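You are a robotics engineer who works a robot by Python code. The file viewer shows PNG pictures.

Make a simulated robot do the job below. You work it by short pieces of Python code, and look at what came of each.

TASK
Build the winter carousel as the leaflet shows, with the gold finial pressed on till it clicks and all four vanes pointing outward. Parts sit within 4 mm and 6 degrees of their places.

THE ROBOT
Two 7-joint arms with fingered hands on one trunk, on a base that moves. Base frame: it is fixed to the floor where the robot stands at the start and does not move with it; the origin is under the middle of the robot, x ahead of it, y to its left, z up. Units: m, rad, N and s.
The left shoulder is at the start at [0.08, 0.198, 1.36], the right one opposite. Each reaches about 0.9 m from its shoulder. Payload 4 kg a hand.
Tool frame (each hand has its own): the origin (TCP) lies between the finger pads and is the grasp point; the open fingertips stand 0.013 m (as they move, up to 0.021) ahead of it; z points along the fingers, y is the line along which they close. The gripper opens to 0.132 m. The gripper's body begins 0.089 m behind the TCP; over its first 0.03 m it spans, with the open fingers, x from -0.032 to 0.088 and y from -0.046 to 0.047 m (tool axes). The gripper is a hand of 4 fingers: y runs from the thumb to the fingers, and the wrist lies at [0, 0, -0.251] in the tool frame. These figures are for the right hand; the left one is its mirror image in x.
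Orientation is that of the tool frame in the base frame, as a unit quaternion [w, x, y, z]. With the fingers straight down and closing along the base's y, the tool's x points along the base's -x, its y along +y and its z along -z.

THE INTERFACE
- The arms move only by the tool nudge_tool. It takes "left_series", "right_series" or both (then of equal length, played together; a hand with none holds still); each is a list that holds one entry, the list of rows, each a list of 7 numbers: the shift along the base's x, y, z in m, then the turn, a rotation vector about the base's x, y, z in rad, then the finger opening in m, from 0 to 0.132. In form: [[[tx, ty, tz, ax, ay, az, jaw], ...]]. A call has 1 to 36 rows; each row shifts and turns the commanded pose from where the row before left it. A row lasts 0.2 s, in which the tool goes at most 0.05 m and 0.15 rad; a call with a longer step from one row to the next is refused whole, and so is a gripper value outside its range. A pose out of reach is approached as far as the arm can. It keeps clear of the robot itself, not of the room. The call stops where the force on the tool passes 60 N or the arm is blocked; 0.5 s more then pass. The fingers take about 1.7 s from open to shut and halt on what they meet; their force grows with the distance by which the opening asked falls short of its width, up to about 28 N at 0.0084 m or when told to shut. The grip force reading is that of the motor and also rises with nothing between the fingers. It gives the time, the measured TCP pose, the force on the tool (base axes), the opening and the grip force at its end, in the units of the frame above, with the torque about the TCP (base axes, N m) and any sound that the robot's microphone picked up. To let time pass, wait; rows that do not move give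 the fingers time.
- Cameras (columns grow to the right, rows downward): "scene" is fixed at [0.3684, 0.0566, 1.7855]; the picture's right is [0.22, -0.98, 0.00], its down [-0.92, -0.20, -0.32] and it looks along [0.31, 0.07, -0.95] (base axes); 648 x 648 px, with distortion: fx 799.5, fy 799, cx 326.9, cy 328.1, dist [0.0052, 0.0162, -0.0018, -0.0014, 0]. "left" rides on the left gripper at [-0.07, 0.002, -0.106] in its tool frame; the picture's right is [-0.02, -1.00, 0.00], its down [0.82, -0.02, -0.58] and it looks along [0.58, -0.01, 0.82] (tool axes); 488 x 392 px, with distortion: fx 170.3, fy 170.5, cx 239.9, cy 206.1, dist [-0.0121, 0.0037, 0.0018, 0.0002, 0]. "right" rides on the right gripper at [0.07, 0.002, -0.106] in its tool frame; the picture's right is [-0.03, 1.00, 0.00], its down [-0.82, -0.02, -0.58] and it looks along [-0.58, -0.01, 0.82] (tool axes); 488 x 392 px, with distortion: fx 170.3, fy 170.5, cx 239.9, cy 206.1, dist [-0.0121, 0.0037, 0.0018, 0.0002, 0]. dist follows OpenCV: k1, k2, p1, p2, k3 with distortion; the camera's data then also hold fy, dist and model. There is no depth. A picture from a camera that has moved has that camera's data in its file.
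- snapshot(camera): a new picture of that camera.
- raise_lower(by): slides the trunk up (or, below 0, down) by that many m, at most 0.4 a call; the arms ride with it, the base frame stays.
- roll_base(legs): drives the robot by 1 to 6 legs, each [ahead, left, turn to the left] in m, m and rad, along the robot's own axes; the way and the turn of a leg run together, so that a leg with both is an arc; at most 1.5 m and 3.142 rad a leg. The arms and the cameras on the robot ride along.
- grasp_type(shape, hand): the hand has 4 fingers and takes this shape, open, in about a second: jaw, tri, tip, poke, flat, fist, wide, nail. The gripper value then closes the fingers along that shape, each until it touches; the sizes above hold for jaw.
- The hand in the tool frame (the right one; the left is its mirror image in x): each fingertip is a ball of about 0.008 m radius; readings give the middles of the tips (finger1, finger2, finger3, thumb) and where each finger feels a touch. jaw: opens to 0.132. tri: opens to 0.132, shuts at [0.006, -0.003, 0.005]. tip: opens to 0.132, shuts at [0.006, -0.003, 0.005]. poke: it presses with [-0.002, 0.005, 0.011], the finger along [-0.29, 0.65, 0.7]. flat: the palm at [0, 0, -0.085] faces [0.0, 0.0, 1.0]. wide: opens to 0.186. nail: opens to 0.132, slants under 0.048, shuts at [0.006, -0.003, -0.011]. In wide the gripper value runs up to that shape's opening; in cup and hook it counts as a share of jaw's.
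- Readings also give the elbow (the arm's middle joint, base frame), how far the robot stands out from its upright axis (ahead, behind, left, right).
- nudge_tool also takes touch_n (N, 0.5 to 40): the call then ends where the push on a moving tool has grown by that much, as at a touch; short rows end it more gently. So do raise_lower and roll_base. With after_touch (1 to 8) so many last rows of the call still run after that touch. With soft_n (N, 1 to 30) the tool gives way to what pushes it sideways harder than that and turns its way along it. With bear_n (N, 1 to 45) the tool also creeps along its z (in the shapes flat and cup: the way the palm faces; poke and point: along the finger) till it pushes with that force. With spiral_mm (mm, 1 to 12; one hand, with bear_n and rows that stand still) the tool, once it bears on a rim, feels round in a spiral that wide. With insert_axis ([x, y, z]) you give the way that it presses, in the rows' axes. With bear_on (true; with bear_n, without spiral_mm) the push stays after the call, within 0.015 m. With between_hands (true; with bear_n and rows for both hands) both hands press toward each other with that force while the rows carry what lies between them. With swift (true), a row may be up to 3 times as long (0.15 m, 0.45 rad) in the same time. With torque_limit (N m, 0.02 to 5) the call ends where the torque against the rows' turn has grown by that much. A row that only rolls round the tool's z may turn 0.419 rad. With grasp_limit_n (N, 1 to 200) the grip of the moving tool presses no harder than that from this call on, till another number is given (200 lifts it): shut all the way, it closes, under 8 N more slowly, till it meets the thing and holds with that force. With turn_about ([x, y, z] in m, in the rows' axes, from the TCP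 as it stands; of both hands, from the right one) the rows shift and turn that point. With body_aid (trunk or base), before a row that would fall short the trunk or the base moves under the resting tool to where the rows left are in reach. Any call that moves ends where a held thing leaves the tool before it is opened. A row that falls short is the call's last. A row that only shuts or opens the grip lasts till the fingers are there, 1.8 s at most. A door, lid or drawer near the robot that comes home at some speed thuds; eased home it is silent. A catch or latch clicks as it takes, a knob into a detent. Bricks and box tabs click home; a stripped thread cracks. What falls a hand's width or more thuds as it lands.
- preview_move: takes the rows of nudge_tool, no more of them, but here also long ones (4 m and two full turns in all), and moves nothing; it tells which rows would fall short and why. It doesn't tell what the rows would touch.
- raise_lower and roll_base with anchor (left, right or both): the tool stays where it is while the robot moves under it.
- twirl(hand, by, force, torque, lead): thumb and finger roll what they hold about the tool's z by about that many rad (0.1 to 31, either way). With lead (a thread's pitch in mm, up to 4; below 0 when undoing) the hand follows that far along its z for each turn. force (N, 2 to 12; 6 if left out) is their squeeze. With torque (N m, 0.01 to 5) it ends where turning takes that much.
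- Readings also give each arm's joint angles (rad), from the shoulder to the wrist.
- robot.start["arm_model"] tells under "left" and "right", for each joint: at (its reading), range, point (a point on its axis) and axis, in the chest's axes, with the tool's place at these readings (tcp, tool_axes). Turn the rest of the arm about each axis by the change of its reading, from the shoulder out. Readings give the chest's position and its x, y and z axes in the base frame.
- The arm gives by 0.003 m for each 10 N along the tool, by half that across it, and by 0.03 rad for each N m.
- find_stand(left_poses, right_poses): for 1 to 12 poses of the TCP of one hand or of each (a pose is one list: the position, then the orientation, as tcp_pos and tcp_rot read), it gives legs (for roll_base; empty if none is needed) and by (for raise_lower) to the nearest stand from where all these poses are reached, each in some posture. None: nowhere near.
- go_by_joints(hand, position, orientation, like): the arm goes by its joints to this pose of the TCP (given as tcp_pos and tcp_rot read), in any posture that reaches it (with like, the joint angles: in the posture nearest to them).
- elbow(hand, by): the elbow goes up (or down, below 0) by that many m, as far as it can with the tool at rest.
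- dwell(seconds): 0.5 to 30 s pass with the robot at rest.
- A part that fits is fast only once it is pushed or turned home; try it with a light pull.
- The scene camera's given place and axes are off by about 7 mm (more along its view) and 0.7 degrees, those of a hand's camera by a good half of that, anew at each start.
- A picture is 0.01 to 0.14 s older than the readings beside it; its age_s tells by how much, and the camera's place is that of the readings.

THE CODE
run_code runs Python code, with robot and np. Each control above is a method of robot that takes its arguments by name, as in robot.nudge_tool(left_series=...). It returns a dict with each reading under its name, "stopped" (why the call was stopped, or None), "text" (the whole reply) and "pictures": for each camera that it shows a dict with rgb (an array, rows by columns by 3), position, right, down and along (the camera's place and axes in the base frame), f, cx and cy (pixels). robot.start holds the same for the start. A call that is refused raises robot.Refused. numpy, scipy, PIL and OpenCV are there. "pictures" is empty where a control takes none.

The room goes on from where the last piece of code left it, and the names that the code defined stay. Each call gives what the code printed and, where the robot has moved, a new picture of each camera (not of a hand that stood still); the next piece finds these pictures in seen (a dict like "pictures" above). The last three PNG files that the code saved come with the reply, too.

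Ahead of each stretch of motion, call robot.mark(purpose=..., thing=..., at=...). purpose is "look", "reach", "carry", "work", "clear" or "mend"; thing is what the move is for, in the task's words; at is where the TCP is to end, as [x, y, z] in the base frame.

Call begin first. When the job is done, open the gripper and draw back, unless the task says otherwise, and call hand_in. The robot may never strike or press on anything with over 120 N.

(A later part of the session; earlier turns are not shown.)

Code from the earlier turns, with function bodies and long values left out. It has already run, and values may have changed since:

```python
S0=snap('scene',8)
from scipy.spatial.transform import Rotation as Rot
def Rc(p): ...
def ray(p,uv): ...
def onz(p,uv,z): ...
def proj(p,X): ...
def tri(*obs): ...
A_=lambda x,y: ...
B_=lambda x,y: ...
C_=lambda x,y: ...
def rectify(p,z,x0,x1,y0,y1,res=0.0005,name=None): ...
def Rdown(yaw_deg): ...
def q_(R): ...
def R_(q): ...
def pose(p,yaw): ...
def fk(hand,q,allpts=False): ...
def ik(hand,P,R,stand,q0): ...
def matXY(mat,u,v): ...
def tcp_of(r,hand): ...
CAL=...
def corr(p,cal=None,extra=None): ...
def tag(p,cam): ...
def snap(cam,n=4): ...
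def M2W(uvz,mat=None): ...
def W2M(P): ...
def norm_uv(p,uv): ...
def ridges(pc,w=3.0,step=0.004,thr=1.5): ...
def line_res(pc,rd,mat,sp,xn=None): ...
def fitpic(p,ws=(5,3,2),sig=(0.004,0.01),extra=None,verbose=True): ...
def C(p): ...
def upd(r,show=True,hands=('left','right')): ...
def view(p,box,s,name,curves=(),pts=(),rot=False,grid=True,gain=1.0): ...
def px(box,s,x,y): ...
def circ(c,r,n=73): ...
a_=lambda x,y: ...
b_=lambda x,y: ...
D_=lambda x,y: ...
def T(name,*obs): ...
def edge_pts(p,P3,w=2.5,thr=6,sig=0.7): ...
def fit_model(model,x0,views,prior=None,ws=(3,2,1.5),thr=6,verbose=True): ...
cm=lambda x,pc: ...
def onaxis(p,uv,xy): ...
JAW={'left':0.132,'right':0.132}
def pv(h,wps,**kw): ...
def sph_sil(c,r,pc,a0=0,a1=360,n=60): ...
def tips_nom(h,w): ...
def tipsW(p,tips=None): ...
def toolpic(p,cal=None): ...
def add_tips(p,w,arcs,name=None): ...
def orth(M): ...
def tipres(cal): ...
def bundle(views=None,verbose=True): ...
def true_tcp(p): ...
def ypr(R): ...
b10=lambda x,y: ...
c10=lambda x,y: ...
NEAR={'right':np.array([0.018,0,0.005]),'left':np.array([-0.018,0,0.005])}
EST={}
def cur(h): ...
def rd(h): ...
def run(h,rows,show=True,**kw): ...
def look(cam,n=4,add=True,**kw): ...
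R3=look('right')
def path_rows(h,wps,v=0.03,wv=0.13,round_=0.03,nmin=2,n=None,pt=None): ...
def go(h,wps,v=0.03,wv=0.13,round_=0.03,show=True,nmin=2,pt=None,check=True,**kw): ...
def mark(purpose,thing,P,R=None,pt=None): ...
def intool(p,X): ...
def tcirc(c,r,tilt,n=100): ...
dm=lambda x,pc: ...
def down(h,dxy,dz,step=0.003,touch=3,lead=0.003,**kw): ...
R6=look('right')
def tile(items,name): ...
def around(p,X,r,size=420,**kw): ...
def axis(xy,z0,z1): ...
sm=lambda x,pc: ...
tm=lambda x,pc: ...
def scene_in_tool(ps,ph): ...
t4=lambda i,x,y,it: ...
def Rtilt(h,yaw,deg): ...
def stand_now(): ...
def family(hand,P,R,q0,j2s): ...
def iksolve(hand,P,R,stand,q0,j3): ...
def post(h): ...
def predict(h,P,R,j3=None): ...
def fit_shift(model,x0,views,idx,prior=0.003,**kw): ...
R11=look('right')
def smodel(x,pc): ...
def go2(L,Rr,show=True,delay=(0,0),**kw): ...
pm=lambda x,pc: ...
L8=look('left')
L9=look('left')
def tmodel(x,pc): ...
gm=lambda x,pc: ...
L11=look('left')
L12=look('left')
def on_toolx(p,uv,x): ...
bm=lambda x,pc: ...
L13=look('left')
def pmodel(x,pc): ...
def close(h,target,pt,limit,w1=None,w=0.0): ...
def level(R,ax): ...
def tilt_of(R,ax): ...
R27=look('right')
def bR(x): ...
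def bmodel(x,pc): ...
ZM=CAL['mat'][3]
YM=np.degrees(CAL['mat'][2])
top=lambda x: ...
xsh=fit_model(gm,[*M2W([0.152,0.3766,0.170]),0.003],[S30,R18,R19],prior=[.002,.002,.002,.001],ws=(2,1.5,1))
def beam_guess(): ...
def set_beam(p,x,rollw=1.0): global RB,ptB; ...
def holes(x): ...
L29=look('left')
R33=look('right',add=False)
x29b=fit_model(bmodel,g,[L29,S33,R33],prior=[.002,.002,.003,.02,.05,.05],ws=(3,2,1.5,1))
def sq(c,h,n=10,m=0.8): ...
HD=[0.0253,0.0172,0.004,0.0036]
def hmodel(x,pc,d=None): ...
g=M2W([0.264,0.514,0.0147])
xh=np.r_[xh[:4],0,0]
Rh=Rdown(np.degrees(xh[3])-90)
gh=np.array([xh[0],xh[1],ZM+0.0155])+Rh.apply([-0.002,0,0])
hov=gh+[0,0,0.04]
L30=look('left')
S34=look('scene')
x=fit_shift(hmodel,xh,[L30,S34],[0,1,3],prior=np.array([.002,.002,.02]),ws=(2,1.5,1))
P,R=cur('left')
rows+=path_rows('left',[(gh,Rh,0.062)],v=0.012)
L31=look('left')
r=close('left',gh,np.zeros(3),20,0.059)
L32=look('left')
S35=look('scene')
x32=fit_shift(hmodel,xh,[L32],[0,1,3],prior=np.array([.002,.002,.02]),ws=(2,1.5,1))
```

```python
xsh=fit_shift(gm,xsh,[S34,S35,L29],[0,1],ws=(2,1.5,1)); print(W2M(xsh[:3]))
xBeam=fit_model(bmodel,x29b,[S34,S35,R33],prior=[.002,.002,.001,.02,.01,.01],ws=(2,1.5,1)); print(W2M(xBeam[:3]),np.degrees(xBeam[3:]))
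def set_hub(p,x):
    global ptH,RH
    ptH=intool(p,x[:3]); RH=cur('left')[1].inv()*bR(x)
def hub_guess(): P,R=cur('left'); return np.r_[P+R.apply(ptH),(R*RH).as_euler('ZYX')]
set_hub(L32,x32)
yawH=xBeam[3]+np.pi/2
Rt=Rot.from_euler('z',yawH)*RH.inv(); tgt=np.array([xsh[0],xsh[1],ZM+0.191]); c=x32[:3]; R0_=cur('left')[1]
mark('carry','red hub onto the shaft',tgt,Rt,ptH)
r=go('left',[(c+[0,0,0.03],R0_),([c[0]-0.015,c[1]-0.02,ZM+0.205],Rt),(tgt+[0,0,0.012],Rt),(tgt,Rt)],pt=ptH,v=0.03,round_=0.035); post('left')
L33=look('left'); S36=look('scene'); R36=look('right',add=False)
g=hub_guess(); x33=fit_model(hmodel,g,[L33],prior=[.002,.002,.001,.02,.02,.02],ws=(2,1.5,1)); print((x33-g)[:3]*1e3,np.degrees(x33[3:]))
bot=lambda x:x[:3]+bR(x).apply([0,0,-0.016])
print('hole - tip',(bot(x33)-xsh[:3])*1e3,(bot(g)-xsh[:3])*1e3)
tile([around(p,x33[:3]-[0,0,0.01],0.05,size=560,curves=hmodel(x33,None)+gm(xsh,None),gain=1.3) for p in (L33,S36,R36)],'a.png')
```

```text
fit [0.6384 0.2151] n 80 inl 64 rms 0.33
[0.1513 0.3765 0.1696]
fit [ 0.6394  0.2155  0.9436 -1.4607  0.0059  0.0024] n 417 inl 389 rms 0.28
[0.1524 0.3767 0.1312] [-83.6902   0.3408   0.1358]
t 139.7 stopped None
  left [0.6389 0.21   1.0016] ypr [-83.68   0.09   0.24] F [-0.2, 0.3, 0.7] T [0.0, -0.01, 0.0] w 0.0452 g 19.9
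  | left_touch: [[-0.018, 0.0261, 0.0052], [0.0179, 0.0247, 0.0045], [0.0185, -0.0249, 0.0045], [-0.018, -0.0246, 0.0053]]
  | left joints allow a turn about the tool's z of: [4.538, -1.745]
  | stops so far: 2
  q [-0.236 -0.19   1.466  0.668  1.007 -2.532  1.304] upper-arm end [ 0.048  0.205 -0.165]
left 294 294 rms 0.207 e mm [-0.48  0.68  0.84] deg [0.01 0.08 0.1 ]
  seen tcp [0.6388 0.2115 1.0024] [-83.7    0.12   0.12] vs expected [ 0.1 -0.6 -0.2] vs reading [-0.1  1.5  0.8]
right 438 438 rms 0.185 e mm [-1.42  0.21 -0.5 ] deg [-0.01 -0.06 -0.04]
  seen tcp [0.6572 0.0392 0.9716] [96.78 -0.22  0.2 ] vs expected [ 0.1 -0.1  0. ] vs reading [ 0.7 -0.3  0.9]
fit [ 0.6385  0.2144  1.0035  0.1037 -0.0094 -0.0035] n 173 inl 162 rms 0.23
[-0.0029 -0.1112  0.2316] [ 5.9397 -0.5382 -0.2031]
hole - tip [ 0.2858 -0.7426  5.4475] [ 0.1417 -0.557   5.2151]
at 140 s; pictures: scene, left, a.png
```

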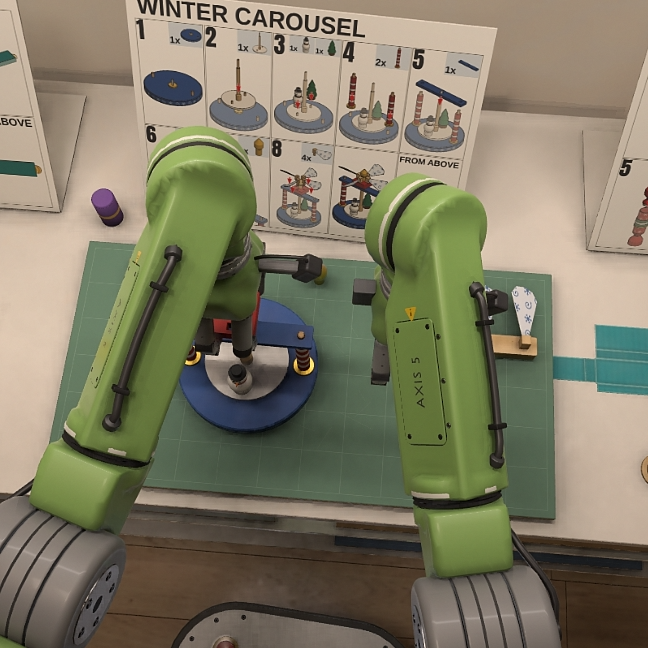

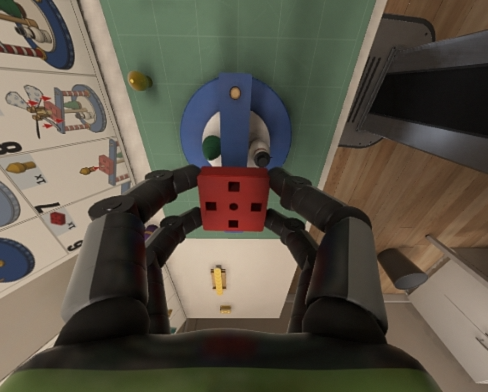

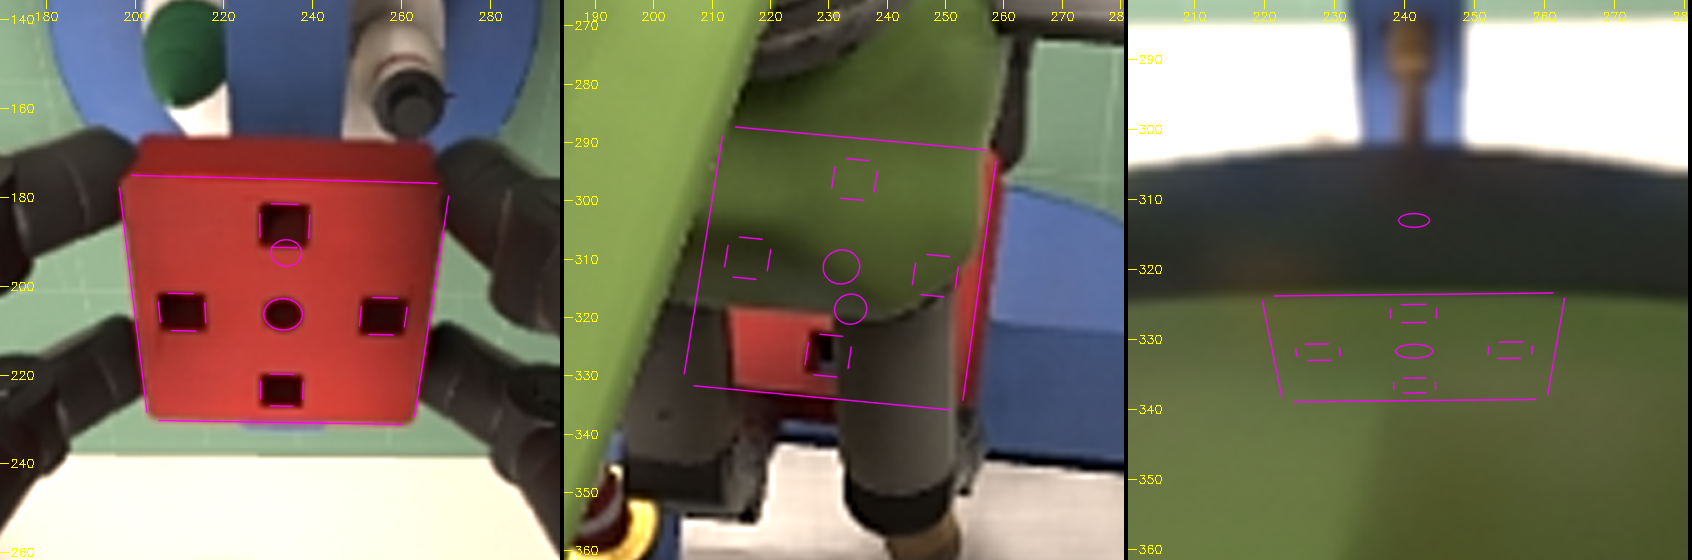

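```python
x=0.5*(x33+g); set_hub(L33,x); e=(xsh[:3]-bot(x))[:2]; print(e)
mark('carry','red hub onto the shaft',cur('left')[0]+[e[0],e[1],-0.036])
rows=[[e[0]*.7,e[1]*.7,-0.001,0,0,0,0],[e[0]*.3,e[1]*.3,-0.0015,0,0,0,0]]+[[0,0,-0.0015,0,0,0,0]]*4+[[0,0,-0.003,0,0,0,0]]*10
r=run('left',[[float(a) for a in w] for w in rows],touch_n=2.5)
L34=look('left'); S37=look('scene'); R37=look('right',add=False)
g=hub_guess(); x34=fit_model(hmodel,g,[L34],prior=[.002,.002,.001,.02,.02,.02],ws=(2,1.5,1)); print((x34-g)[:3]*1e3,np.degrees(x34[3:]))
print('hole - tip',(bot(x34)-xsh[:3])*1e3,'bottom height',(bot(g)[2]-ZM)*1e3)
tile([around(p,x34[:3]-[0,0,0.01],0.05,size=560,gain=1.3) for p in (L34,S37,R37)],'a.png')
```

```text
[-0.0002  0.0006]
t 143.6 stopped stopped in row 16 (left hand): the force on the tool changed by as much as was asked; the commanded pose now lies on the row's line, as far along as the tool got
  left [0.6398 0.2116 0.9687] ypr [-83.84   0.17   0.15] F [0.1, 0.3, 0.5] T [0.03, 0.03, -0.01] w 0.0453 g 20.1
  | left_touch: [[-0.0177, 0.0252, 0.0049], [0.0181, 0.0255, 0.0046], [0.0182, -0.0252, 0.0047], [-0.0181, -0.0244, 0.004]]
  | left joints allow a turn about the tool's z of: [4.538, -1.92]
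  | stops so far: 2
  | stopped in row 16 (left hand): the force on the tool changed by as much as was asked; the commanded pose now lies on the row's line, as far along as the tool got
left 308 308 rms 0.163 e mm [ 0.33 -0.02  0.25] deg [-0.08 -0.05  0.  ]
  seen tcp [0.6383 0.2123 0.9689] [-83.79   0.12  -0.01] vs expected [-1.5  0.7  0.2] vs reading [-1.5  0.7  0.2]
right 463 462 rms 0.19 e mm [-1.28  0.44 -0.5 ] deg [-0.03 -0.05 -0.03]
  seen tcp [0.6573 0.0392 0.9715] [96.78 -0.2   0.18] vs expected [ 0.1 -0.  -0.1] vs reading [ 0.7 -0.2  0.9]
fit [ 0.6381  0.2152  0.9702  0.1066  0.0018 -0.0013] n 170 inl 160 rms 0.25
[ 0.1029 -0.1248  0.3429] [ 6.1095  0.1059 -0.074 ]
hole - tip [ -0.2761   0.0818 -27.8686] bottom height 141.40172462428967
at 144 s; pictures: scene, left, a.png
```

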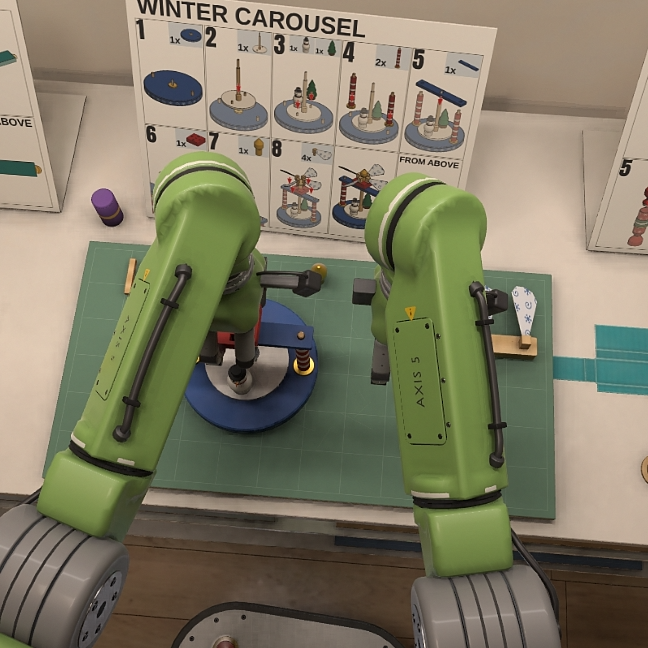

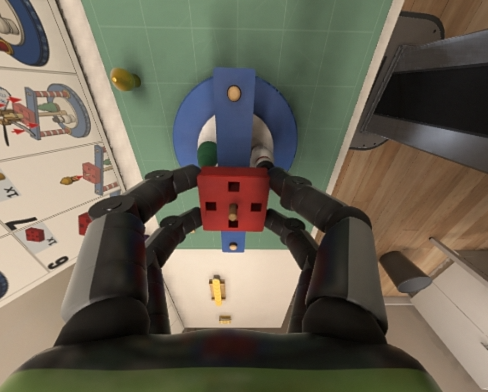

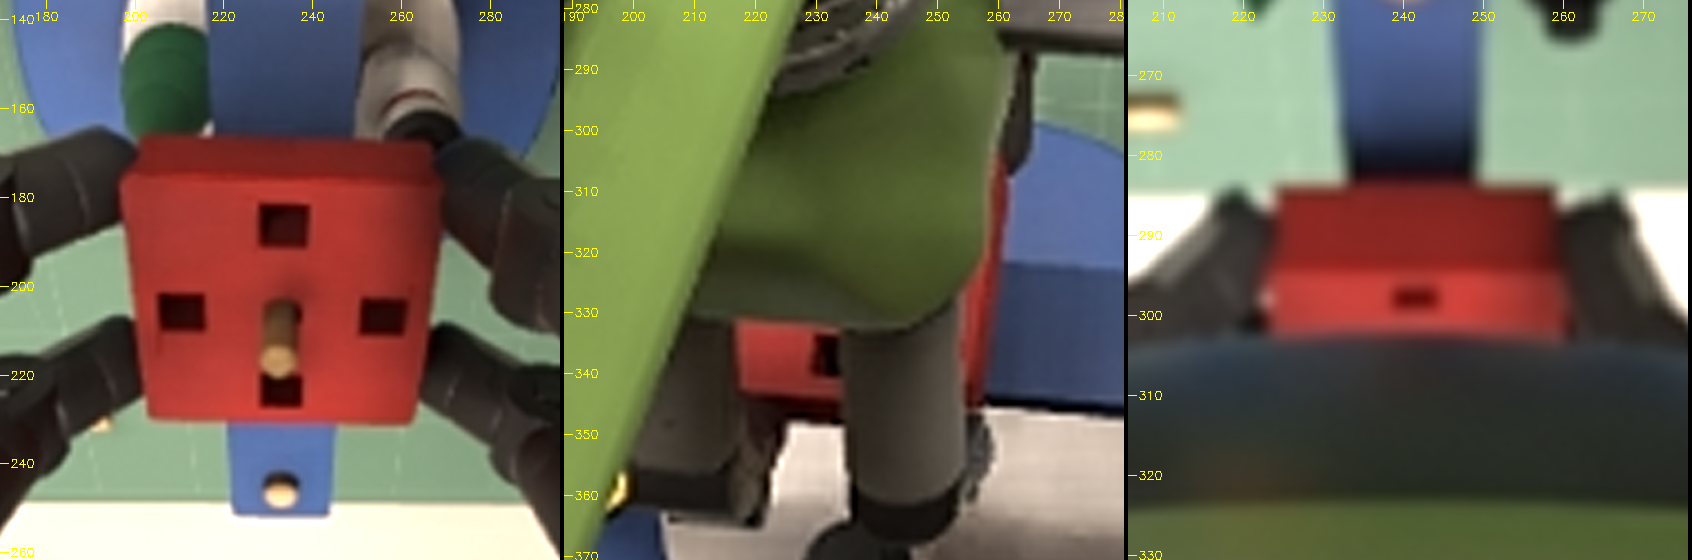

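```python
FN=M2W([0.275,0.2977,0.024])
tile([around(p,FN,0.03,size=420,pts=[[FN[0],FN[1],ZM+z] for z in np.arange(0,0.051,0.01)],gain=1.5) for p in (S0,L11,L12,R11)],'a.png')
tile([around(p,FN,0.03,size=420,pts=[[FN[0],FN[1],ZM+z] for z in np.arange(0,0.051,0.01)],gain=1.5) for p in (R3,R27,R6,L34)],'b.png')
tile([(S0,(205,128,275,228),8,{}),(L30,(0,0,130,130),6,{})],'c.png')
```

```text
at 144 s; pictures: a.png, b.png, c.png
```

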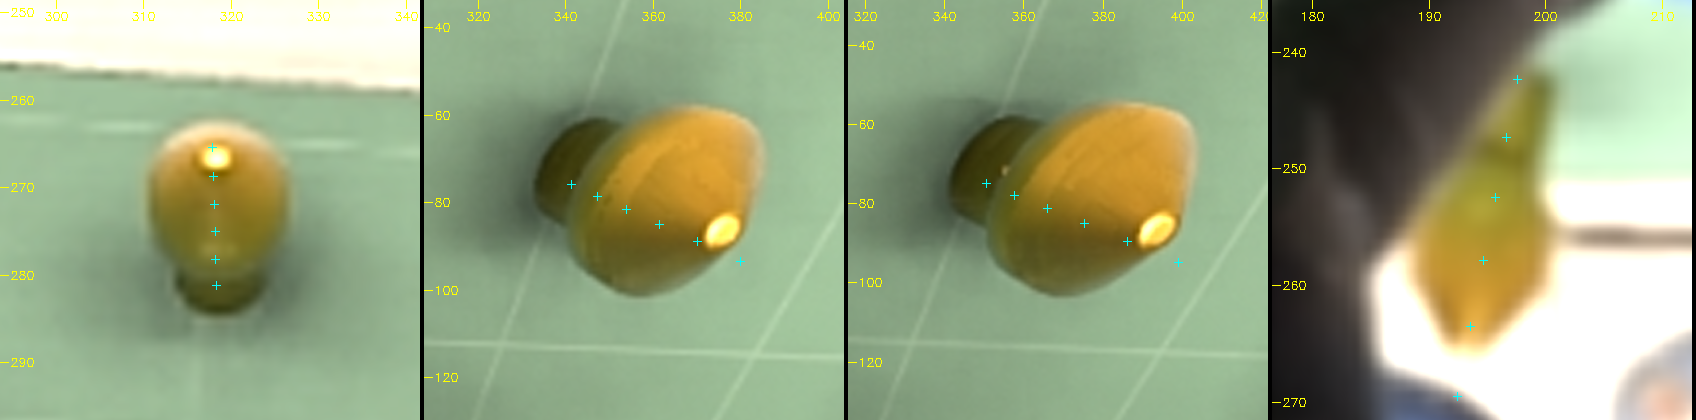

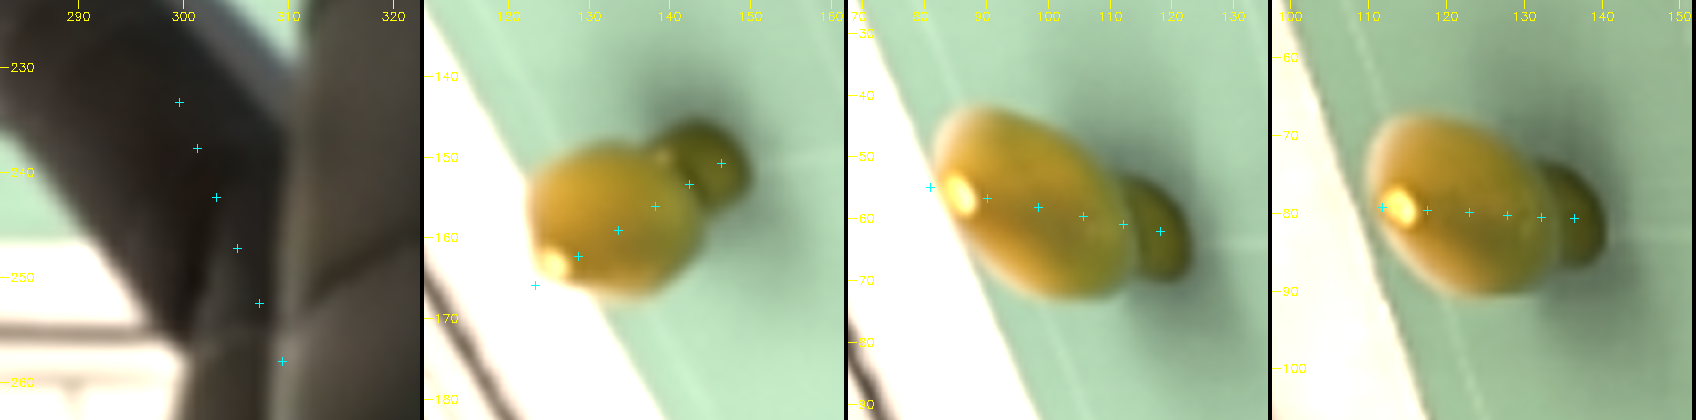

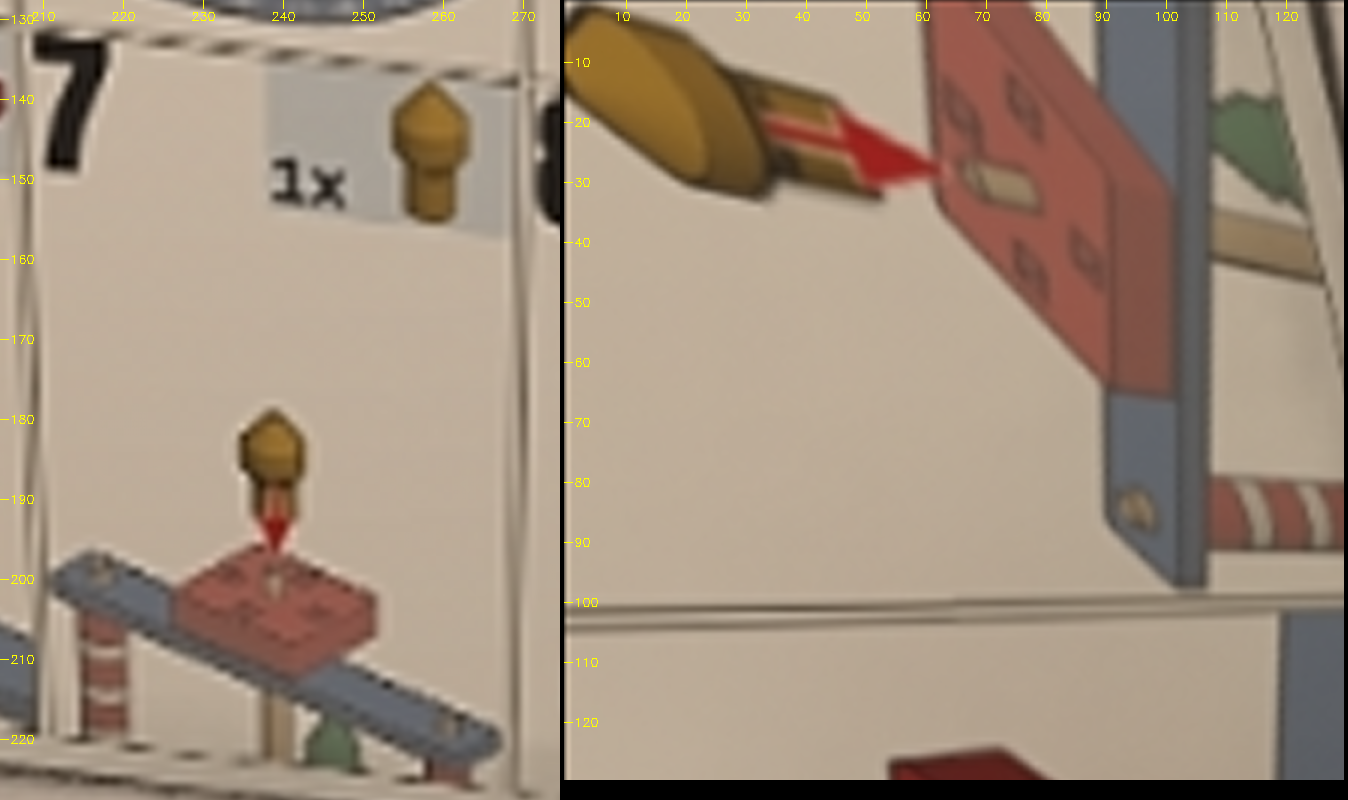

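```python
FD=[0.0064,0.030,0.0103,0.044,0.0018]
def fmodel(x,pc,d=None):
    d=FD if d is None else d
    Rt=Rot.from_rotvec([x[3],x[4],0]); o=np.array(x[:3]); f=lambda z:o+Rt.apply([0,0,z])
    return [tcirc(o,d[0],x[3:5],36),tcirc(f(d[1]),d[2],x[3:5],48),tcirc(f(d[3]),d[4],x[3:5],20)]
xf=fit_model(lambda x,pc:fmodel([x[0],x[1],ZM,0,0],pc,x[2:]),[*M2W([0.2755,0.2965,0])[:2],*FD],[S0,L11,L12,R27,R6,L34],prior=[.002,.002,.001,.002,.001,.002,.0005],ws=(2.5,1.5,1))
FD[:]=xf[2:]; xf=np.array([xf[0],xf[1],ZM,0,0]); print(W2M(xf[:3]),np.array(FD))
tile([around(p,FN,0.03,size=420,curves=fmodel(xf,None),gain=1.5) for p in (S0,L11,R27,L34)],'b.png')
P,R=cur('left'); Q=P+R.apply(NEAR['left'])
Rf=Rdown(-20); gf=xf[:3]+[0,0,0.0125]; hov=xf[:3]+[0,0,0.062]
predict('left',gf-Rf.apply(NEAR['left']),Rf)
mark('clear','red hub',P+[0,0,0.035])
r=run('left',[[0,0,0,0,0,0,0.064]],show=False)
mark('reach','gold finial',hov,Rf,NEAR['left'])
r=go('left',[(Q+[0,0,0.045],R,0.064),([hov[0]-0.005,hov[1]+0.005,ZM+0.185],Rf,0.04),(hov,Rf,0.034)],pt=NEAR['left'],round_=0.02); post('left')
L35=look('left'); S38=look('scene'); R38=look('right',add=False)
x=fit_shift(fmodel,xf,[L35],[0,1],ws=(2,1.5,1)); print((x-xf)[:2]*1e3)
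xH=fit_model(hmodel,[x34[0],x34[1],ZM+0.155,*x34[3:]],[S38,R38],prior=[.002,.002,.002,.03,.02,.02],ws=(2,1.5,1)); print(W2M(xH[:3]),np.degrees(xH[3:]))
tile([around(p,xH[:3],0.05,size=560,curves=hmodel(xH,None),gain=1.2) for p in (S38,R38)],'a.png')
```

```text
fit [0.7726 0.1521 0.007  0.0283 0.0103 0.0429 0.0016] n 413 inl 361 rms 0.26
[0.2768 0.2973 0.    ] [0.007  0.0283 0.0103 0.0429 0.0016]
  predicted [-0.29  0.72  0.51  0.03  0.44 -1.5   1.9 ] err 0.0 upper-arm end [ 0.185  0.166 -0.126]
t 148.7 stopped None
  left [0.7571 0.156  0.8787] ypr [-19.7    0.05   0.36] F [-0.5, -0.9, 0.3] T [-0.01, -0.04, 0.01] w 0.0331 g 0.0
  | left joints allow a turn about the tool's z of: [5.061, -1.047]
  | stops so far: 2
  q [-0.291  0.569  0.677  0.246  0.557 -1.799  2.032] upper-arm end [ 0.165  0.171 -0.141]
left 389 388 rms 0.191 e mm [0.93 0.25 0.13] deg [0.02 0.04 0.02]
  seen tcp [0.7564 0.1577 0.8797] [-19.68   0.06   0.3 ] vs expected [ 0.7 -0.5  0.3] vs reading [-0.7  1.7  1. ]
right 445 444 rms 0.189 e mm [-1.2   0.04 -0.53] deg [ 0.03 -0.03 -0.03]
  seen tcp [0.6571 0.0388 0.9718] [96.79 -0.2   0.26] vs expected [-0.2 -0.4  0.3] vs reading [0.1 0.9 1.7]
fit [0.7727 0.1521] n 58 inl 54 rms 0.24
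[0.126  0.0672]
fit [ 0.6376  0.2158  0.9672  0.1541  0.0241 -0.0993] n 134 inl 113 rms 0.23
[0.1507 0.3772 0.1547] [ 8.8309  1.3798 -5.6901]
at 149 s; pictures: scene, left, b.png, a.png
```

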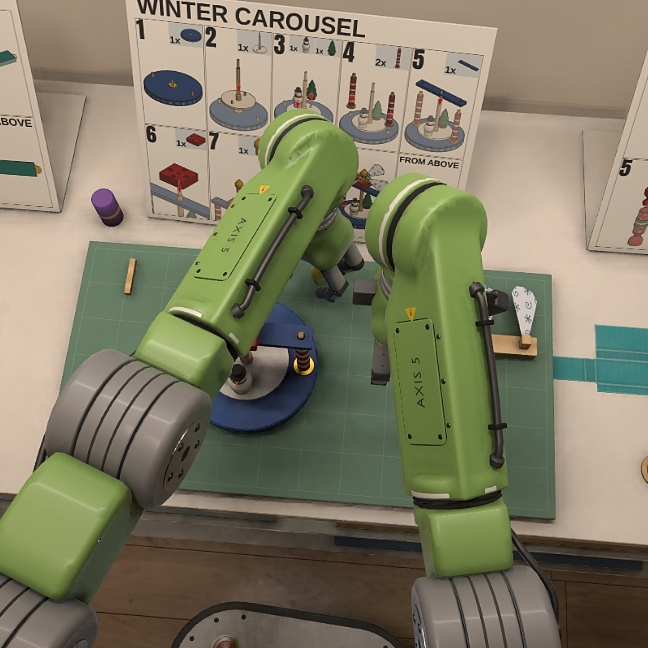

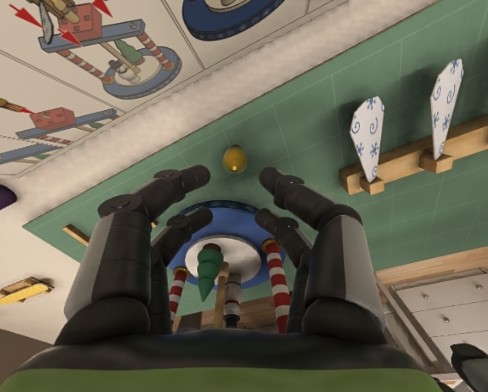

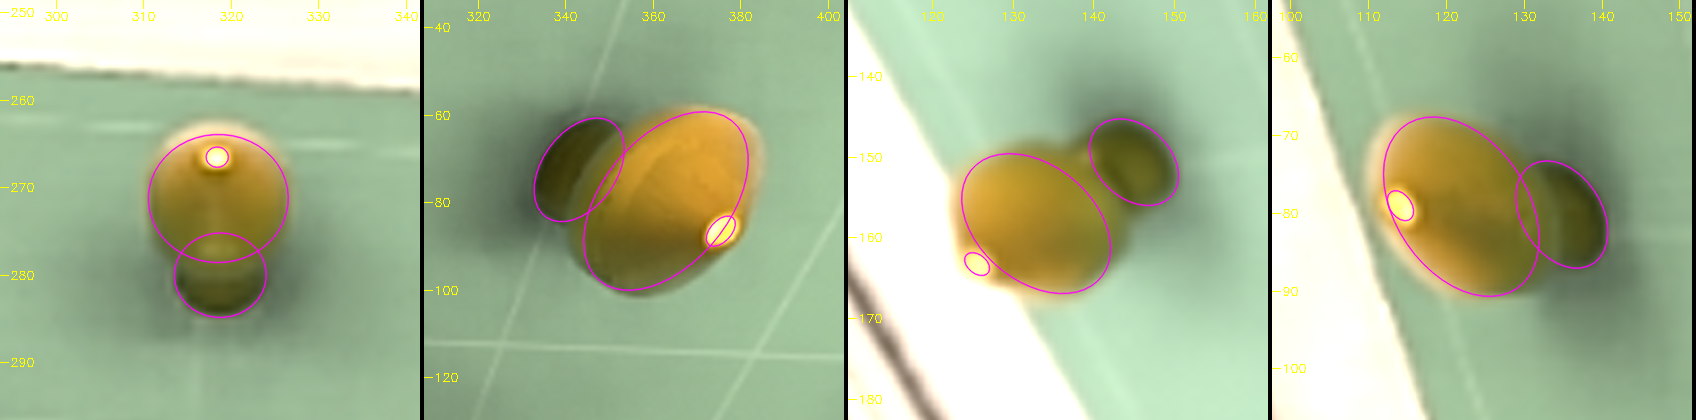

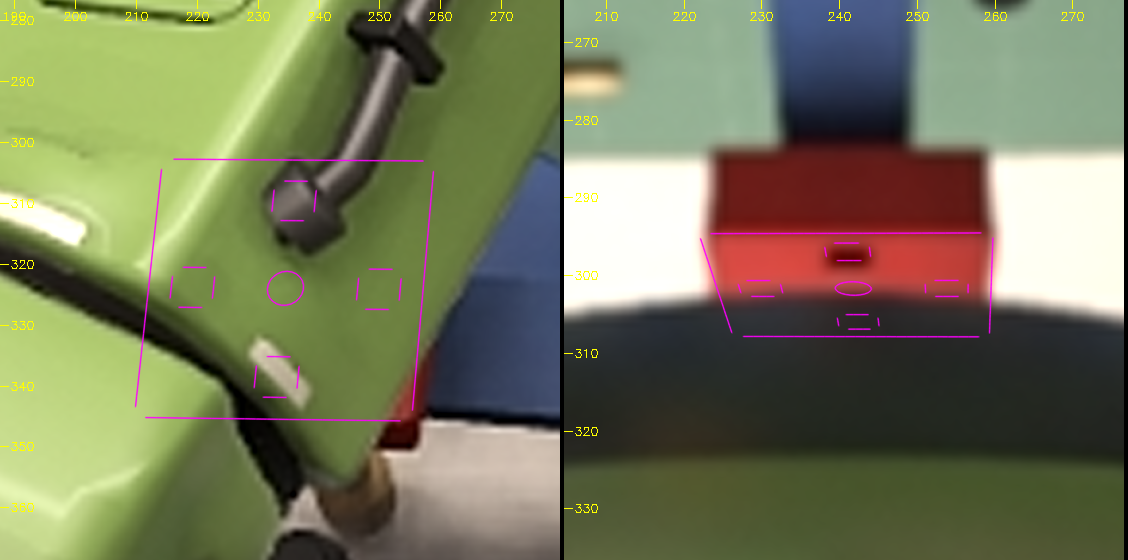

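```python
mark('reach','gold finial',gf,Rf,NEAR['left'])
r=go('left',[(gf,Rf,0.031)],pt=NEAR['left'],v=0.015); post('left'); print(r['chest position'])
L36=look('left'); print('stem in tool',intool(L36,gf))
tile([around(L36,gf,0.04,size=600,curves=fmodel(xf,None),gain=1.6)],'a.png')
```

```text
t 151.1 stopped None
  left [0.7552 0.1569 0.8309] ypr [-20.15  -0.11  -0.02] F [-0.3, 0.1, -0.2] T [0.0, 0.03, 0.0] w 0.0309 g 0.1
  | left joints allow a turn about the tool's z of: [4.887, -1.047]
  | stops so far: 2
  q [-0.288  0.641  0.468  0.274  0.497 -1.649  1.953] upper-arm end [ 0.175  0.169 -0.134]
[0.1407, 0.0893, 1.3539]
left 261 257 rms 0.197 e mm [0.79 1.26 1.4 ] deg [0.01 0.07 0.01]
  seen tcp [0.7545 0.158  0.8307] [-20.16  -0.02  -0.17] vs expected [-1.2 -0.2  0.8] vs reading [-0.7  1.1 -0.2]
stem in tool [-0.019   0.0007  0.0058]
at 151 s; pictures: scene, left, a.png
```

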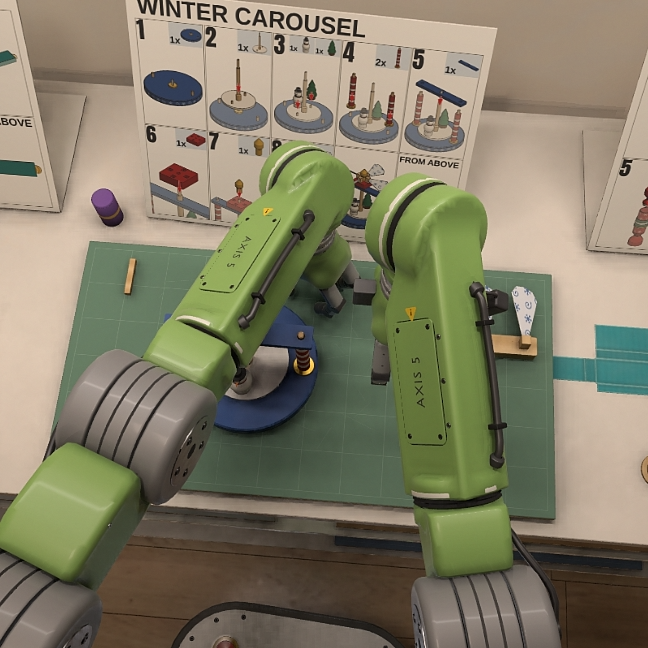

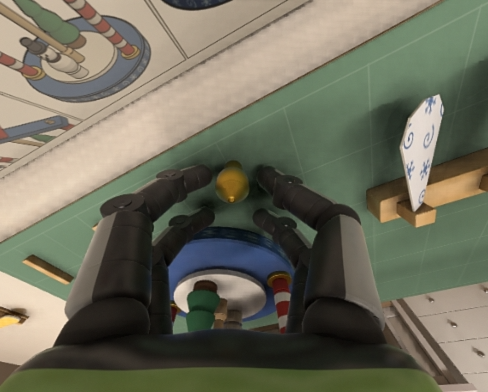

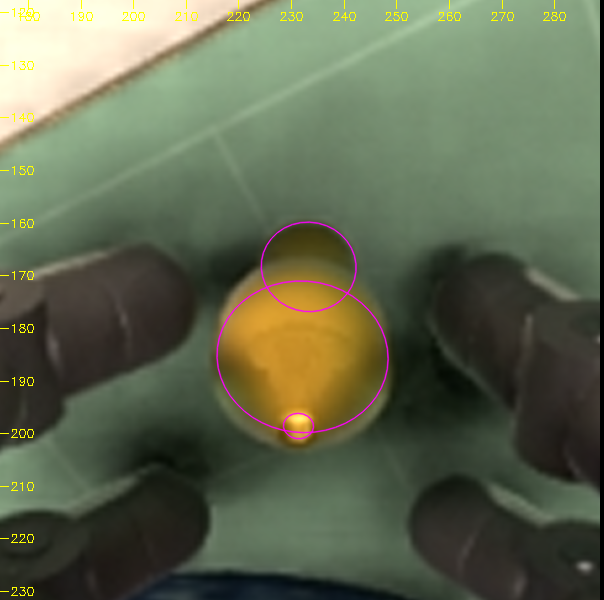

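```python
gf=xf[:3]+[0,0,0.012]
r=close('left',gf,NEAR['left'],22,0.024)
L37=look('left')
xa=fit_shift(fmodel,xf,[L36],[0,1,3,4],prior=np.array([.002,.002,.05,.05]),ws=(2,1.5,1)); print((xa-xf)[:3]*1e3,np.degrees(xa[3:]))
x37=fit_shift(fmodel,xf,[L37],[0,1,3,4],prior=np.array([.002,.002,.05,.05]),ws=(3,2,1.5,1)); print((x37-xf)[:3]*1e3,np.degrees(x37[3:]))
tile([around(L36,gf,0.03,size=600,curves=fmodel(xa,None),gain=1.8),around(L37,gf,0.03,size=600,curves=fmodel(x37,None),gain=1.8)],'a.png')
```

```text
centring [ 1.2  0.3 -1.3]
t 152.8 stopped None
  left [0.7573 0.1574 0.8282] ypr [-20.15   0.    -0.  ] F [-0.2, -0.4, 0.6] T [0.01, -0.01, -0.01] w 0.0058 g 8.6
  | left_mean force: [0.08, -0.05, 0.18]
  | right_mean force: [0.07, -0.35, 0.32]
  | left joints allow a turn about the tool's z of: [4.887, -1.047]
  | stops so far: 2
  tips [[-0.0179, 0.0153, 0.0052], [0.0175, 0.0085, 0.0062], [0.0182, -0.0049, 0.0059], [-0.0185, -0.0133, 0.0059]]
left 301 293 rms 0.191 e mm [ 1.49  0.4  -1.2 ] deg [0.02 0.03 0.03]
  seen tcp [0.7557 0.1587 0.8281] [-20.17   0.06  -0.07] vs expected [-0.   0.4 -1.3] vs reading [-1.6  1.3 -0.1]
fit [ 0.7728  0.1524  0.0239 -0.0002] n 57 inl 45 rms 0.23
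[0.1608 0.3557 0.    ] [ 1.3691 -0.0099]
fit [0.7728 0.1529 0.0038 0.0091] n 62 inl 52 rms 0.25
[0.1692 0.8495 0.    ] [0.2186 0.5236]
at 153 s; pictures: scene, left, a.png
```

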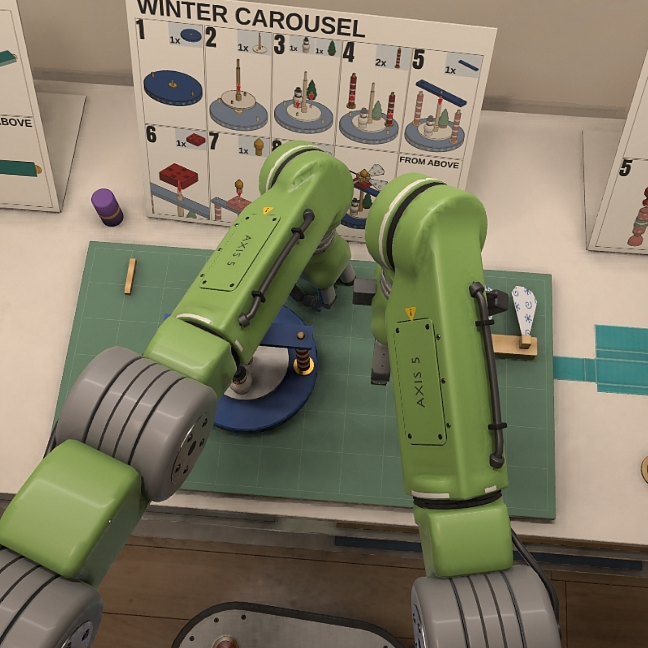

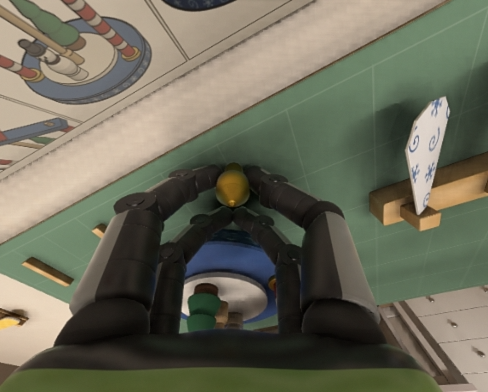

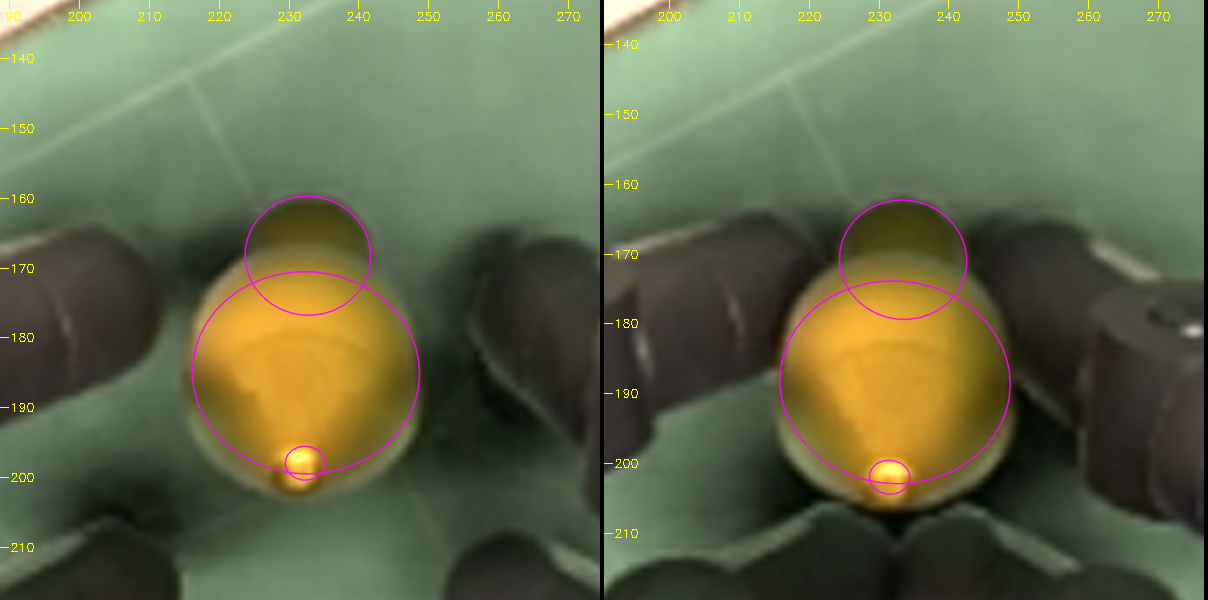

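```python
r=run('left',[[0,0,0,0,0,0,0.0]]*4); print(r['left_fingertips'])
L38=look('left')
FD=[0.007,0.021,0.0095,0.031,0.0105,0.0435,0.0018]
def fmodel(x,pc,d=None):
    d=FD if d is None else d
    Rt=Rot.from_rotvec([x[3],x[4],0]); o=np.array(x[:3]); f=lambda z:o+Rt.apply([0,0,z])
    if pc is None: a=0
    else: w=np.array(pc['position'])-o; a=np.arctan2(w[1],w[0])
    def arc(z,r,a0,a1,n): t=a+np.radians(np.linspace(a0,a1,n)); return f(z)+Rt.apply(np.stack([r*np.cos(t),r*np.sin(t),0*t],1))
    return [arc(0,d[0],-65,65,24),arc(d[1],d[2],-70,70,30),arc(d[3],d[4],80,280,40),arc(d[5],d[6],0,360,20)]
xf_=fit_model(lambda x,pc:fmodel([x[0],x[1],ZM,0,0],pc,x[2:]),[*xf[:2],*FD],[S0,L11,L12,R27,R6,L34,L35,L36],prior=[.002,.002,.001,.002,.001,.002,.001,.002,.0005],ws=(2.5,1.5,1))
FD[:]=xf_[2:]; xf=np.array([xf_[0],xf_[1],ZM,0,0]); print(W2M(xf[:3]),np.array(FD))
x38=fit_model(fmodel,xf,[L38],prior=[.002,.002,.001,.05,.05],ws=(3,2,1.5,1)); print((x38-xf)[:3]*1e3,np.degrees(x38[3:]))
tile([around(p,FN,0.025,size=420,curves=fmodel(x,C(p)),gain=1.7) for p,x in ((L11,xf),(R6,xf),(L36,xf),(L38,x38))],'a.png')
```

```text
t 153.8 stopped None
  left [0.7572 0.1574 0.8282] ypr [-20.15   0.    -0.  ] F [0.4, -0.6, 0.1] T [0.01, -0.01, 0.04] w 0.0051 g 21.4
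  | left_mean force: [-0.06, 0.03, 0.12]
  | left_touch: [[-0.0193, 0.007, 0.0039], -, -, [-0.0175, -0.0059, 0.0038]]
  | right_mean force: [-0.1, 0.14, -0.09]
  | left joints allow a turn about the tool's z of: [4.887, -1.047]
  | stops so far: 2
[[-0.0174, 0.0119, 0.0039], [0.018, 0.0044, 0.0045], [0.0184, -0.0043, 0.004], [-0.0182, -0.01, 0.0059]]
left 306 298 rms 0.183 e mm [ 1.46  0.55 -0.77] deg [-0.05  0.04  0.04]
  seen tcp [0.7556 0.1587 0.8285] [-20.17   0.07  -0.15] vs expected [-0.   0.   0.4] vs reading [-1.6  1.3  0.3]
fit [0.7727 0.1522 0.0069 0.0214 0.0101 0.032  0.0104 0.0429 0.0016] n 775 inl 707 rms 0.25
[0.2769 0.2974 0.    ] [0.0069 0.0214 0.0101 0.032  0.0104 0.0429 0.0016]
fit [0.7732 0.1534 0.815  0.0213 0.0016] n 103 inl 96 rms 0.22
[0.527  1.168  2.5331] [1.22   0.0907]
at 154 s; pictures: scene, a.png
```

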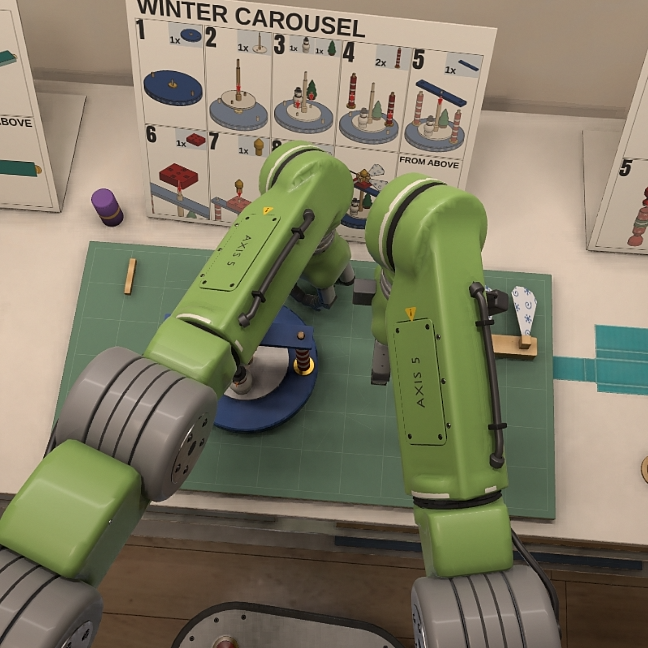

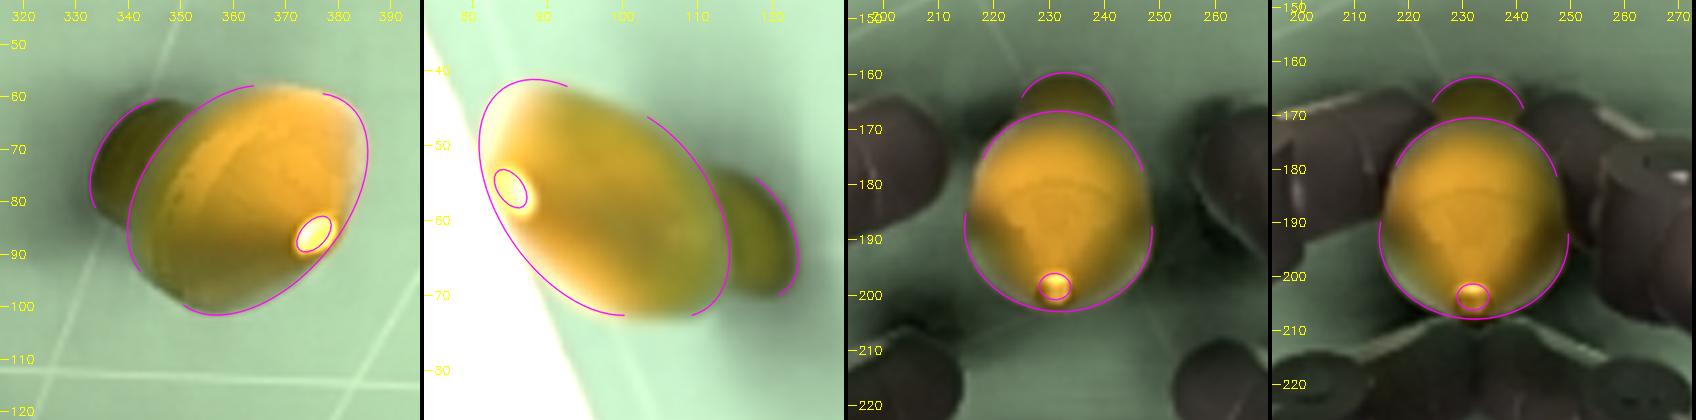

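```python
x=x38.copy(); x[2]=ZM+0.0017; x=fit_shift(fmodel,x,[L38],[0,1,3,4],prior=np.array([.002,.002,.03,.03]),ws=(1.5,1)); print((x-xf)[:3]*1e3,np.degrees(x[3:]))
ptF=intool(L38,x[:3]); axF=cur('left')[1].inv().apply(Rot.from_rotvec([x[3]*0.7,x[4]*0.7,0]).apply([0,0,1])); print(ptF)
R0_=cur('left')[1]; R=level(Rdown(-20),axF); tgt=np.array([xsh[0],xsh[1],ZM+0.177])
mark('carry','gold finial onto the shaft',tgt,R,ptF)
r=go('left',[(x[:3]+[0,0,0.04],R0_),([x[0]-0.008,x[1]+0.004,ZM+0.195],R),(tgt+[0,0,0.014],R),(tgt,R)],pt=ptF,v=0.03,round_=0.03); post('left')
L39=look('left'); S39=look('scene'); R39=look('right',add=False)
def fin_guess(): P,R=cur('left'); return np.r_[P+R.apply(ptF),tilt_of(R,axF)]
g=fin_guess(); x39=fit_shift(fmodel,g,[L39],[0,1,3,4],prior=np.array([.002,.002,.03,.03]),ws=(2,1.5,1)); print((x39-g)[:3]*1e3,np.degrees(x39[3:]))
xH=fit_model(hmodel,[x34[0],x34[1],ZM+0.1573,x34[3],0,0],[L39],prior=[.002,.002,.0005,.03,.01,.01],ws=(2,1.5,1)); print(W2M(xH[:3]),np.degrees(xH[3:]))
print('bottom - tip',(x39[:3]-xsh[:3])*1e3)
tile([around(p,x39[:3],0.045,size=560,curves=fmodel(x39,C(p))+hmodel(xH,None)+gm(xsh,None),gain=1.3) for p in (L39,S39,R39)],'a.png')
```

```text
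fit [ 0.773   0.1535  0.0201 -0.0044] n 104 inl 96 rms 0.23
[0.2582 1.312  1.7   ] [ 1.153  -0.2501]
[-0.0181  0.0011  0.0144]
t 157.1 stopped None
  left [0.6209 0.2198 1.0043] ypr [-20.17   0.31  -1.11] F [0.1, 0.0, -0.2] T [0.02, 0.01, -0.03] w 0.0051 g 21.7
  | left_touch: [[-0.0189, 0.0067, 0.0037], -, -, [-0.0178, -0.0064, 0.0033]]
  | left joints allow a turn about the tool's z of: [5.585, -0.698]
  | stops so far: 2
  q [-0.208 -0.34   1.669  0.567  0.951 -2.428  2.314] upper-arm end [ 0.024  0.209 -0.158]
left 616 616 rms 0.144 e mm [ 1.43 -0.76  0.12] deg [0.09 0.07 0.  ]
  seen tcp [0.6202 0.2194 1.0043] [-20.13   0.33  -1.06] vs expected [-0.8 -1.1  0.5] vs reading [-0.7 -0.4  0. ]
right 465 463 rms 0.177 e mm [-1.07  0.26 -0.16] deg [ 0.01 -0.01  0.02]
  seen tcp [0.6577 0.0391 0.9713] [96.79 -0.17  0.18] vs expected [ 0.6  0.4 -0.4] vs reading [ 0.6  0.  -0.4]
fit [ 0.6375  0.2135 -0.004   0.0074] n 92 inl 90 rms 0.24
[ 0.0508 -0.4258  0.    ] [-0.2283  0.4242]
fit [ 0.6383  0.2143  0.9698  0.1072 -0.0416 -0.0007] n 117 inl 102 rms 0.24
[0.1512 0.3757 0.1573] [ 6.1444 -2.3858 -0.0393]
bottom - tip [-0.8268 -1.6288  7.8675]
at 157 s; pictures: scene, left, a.png
```

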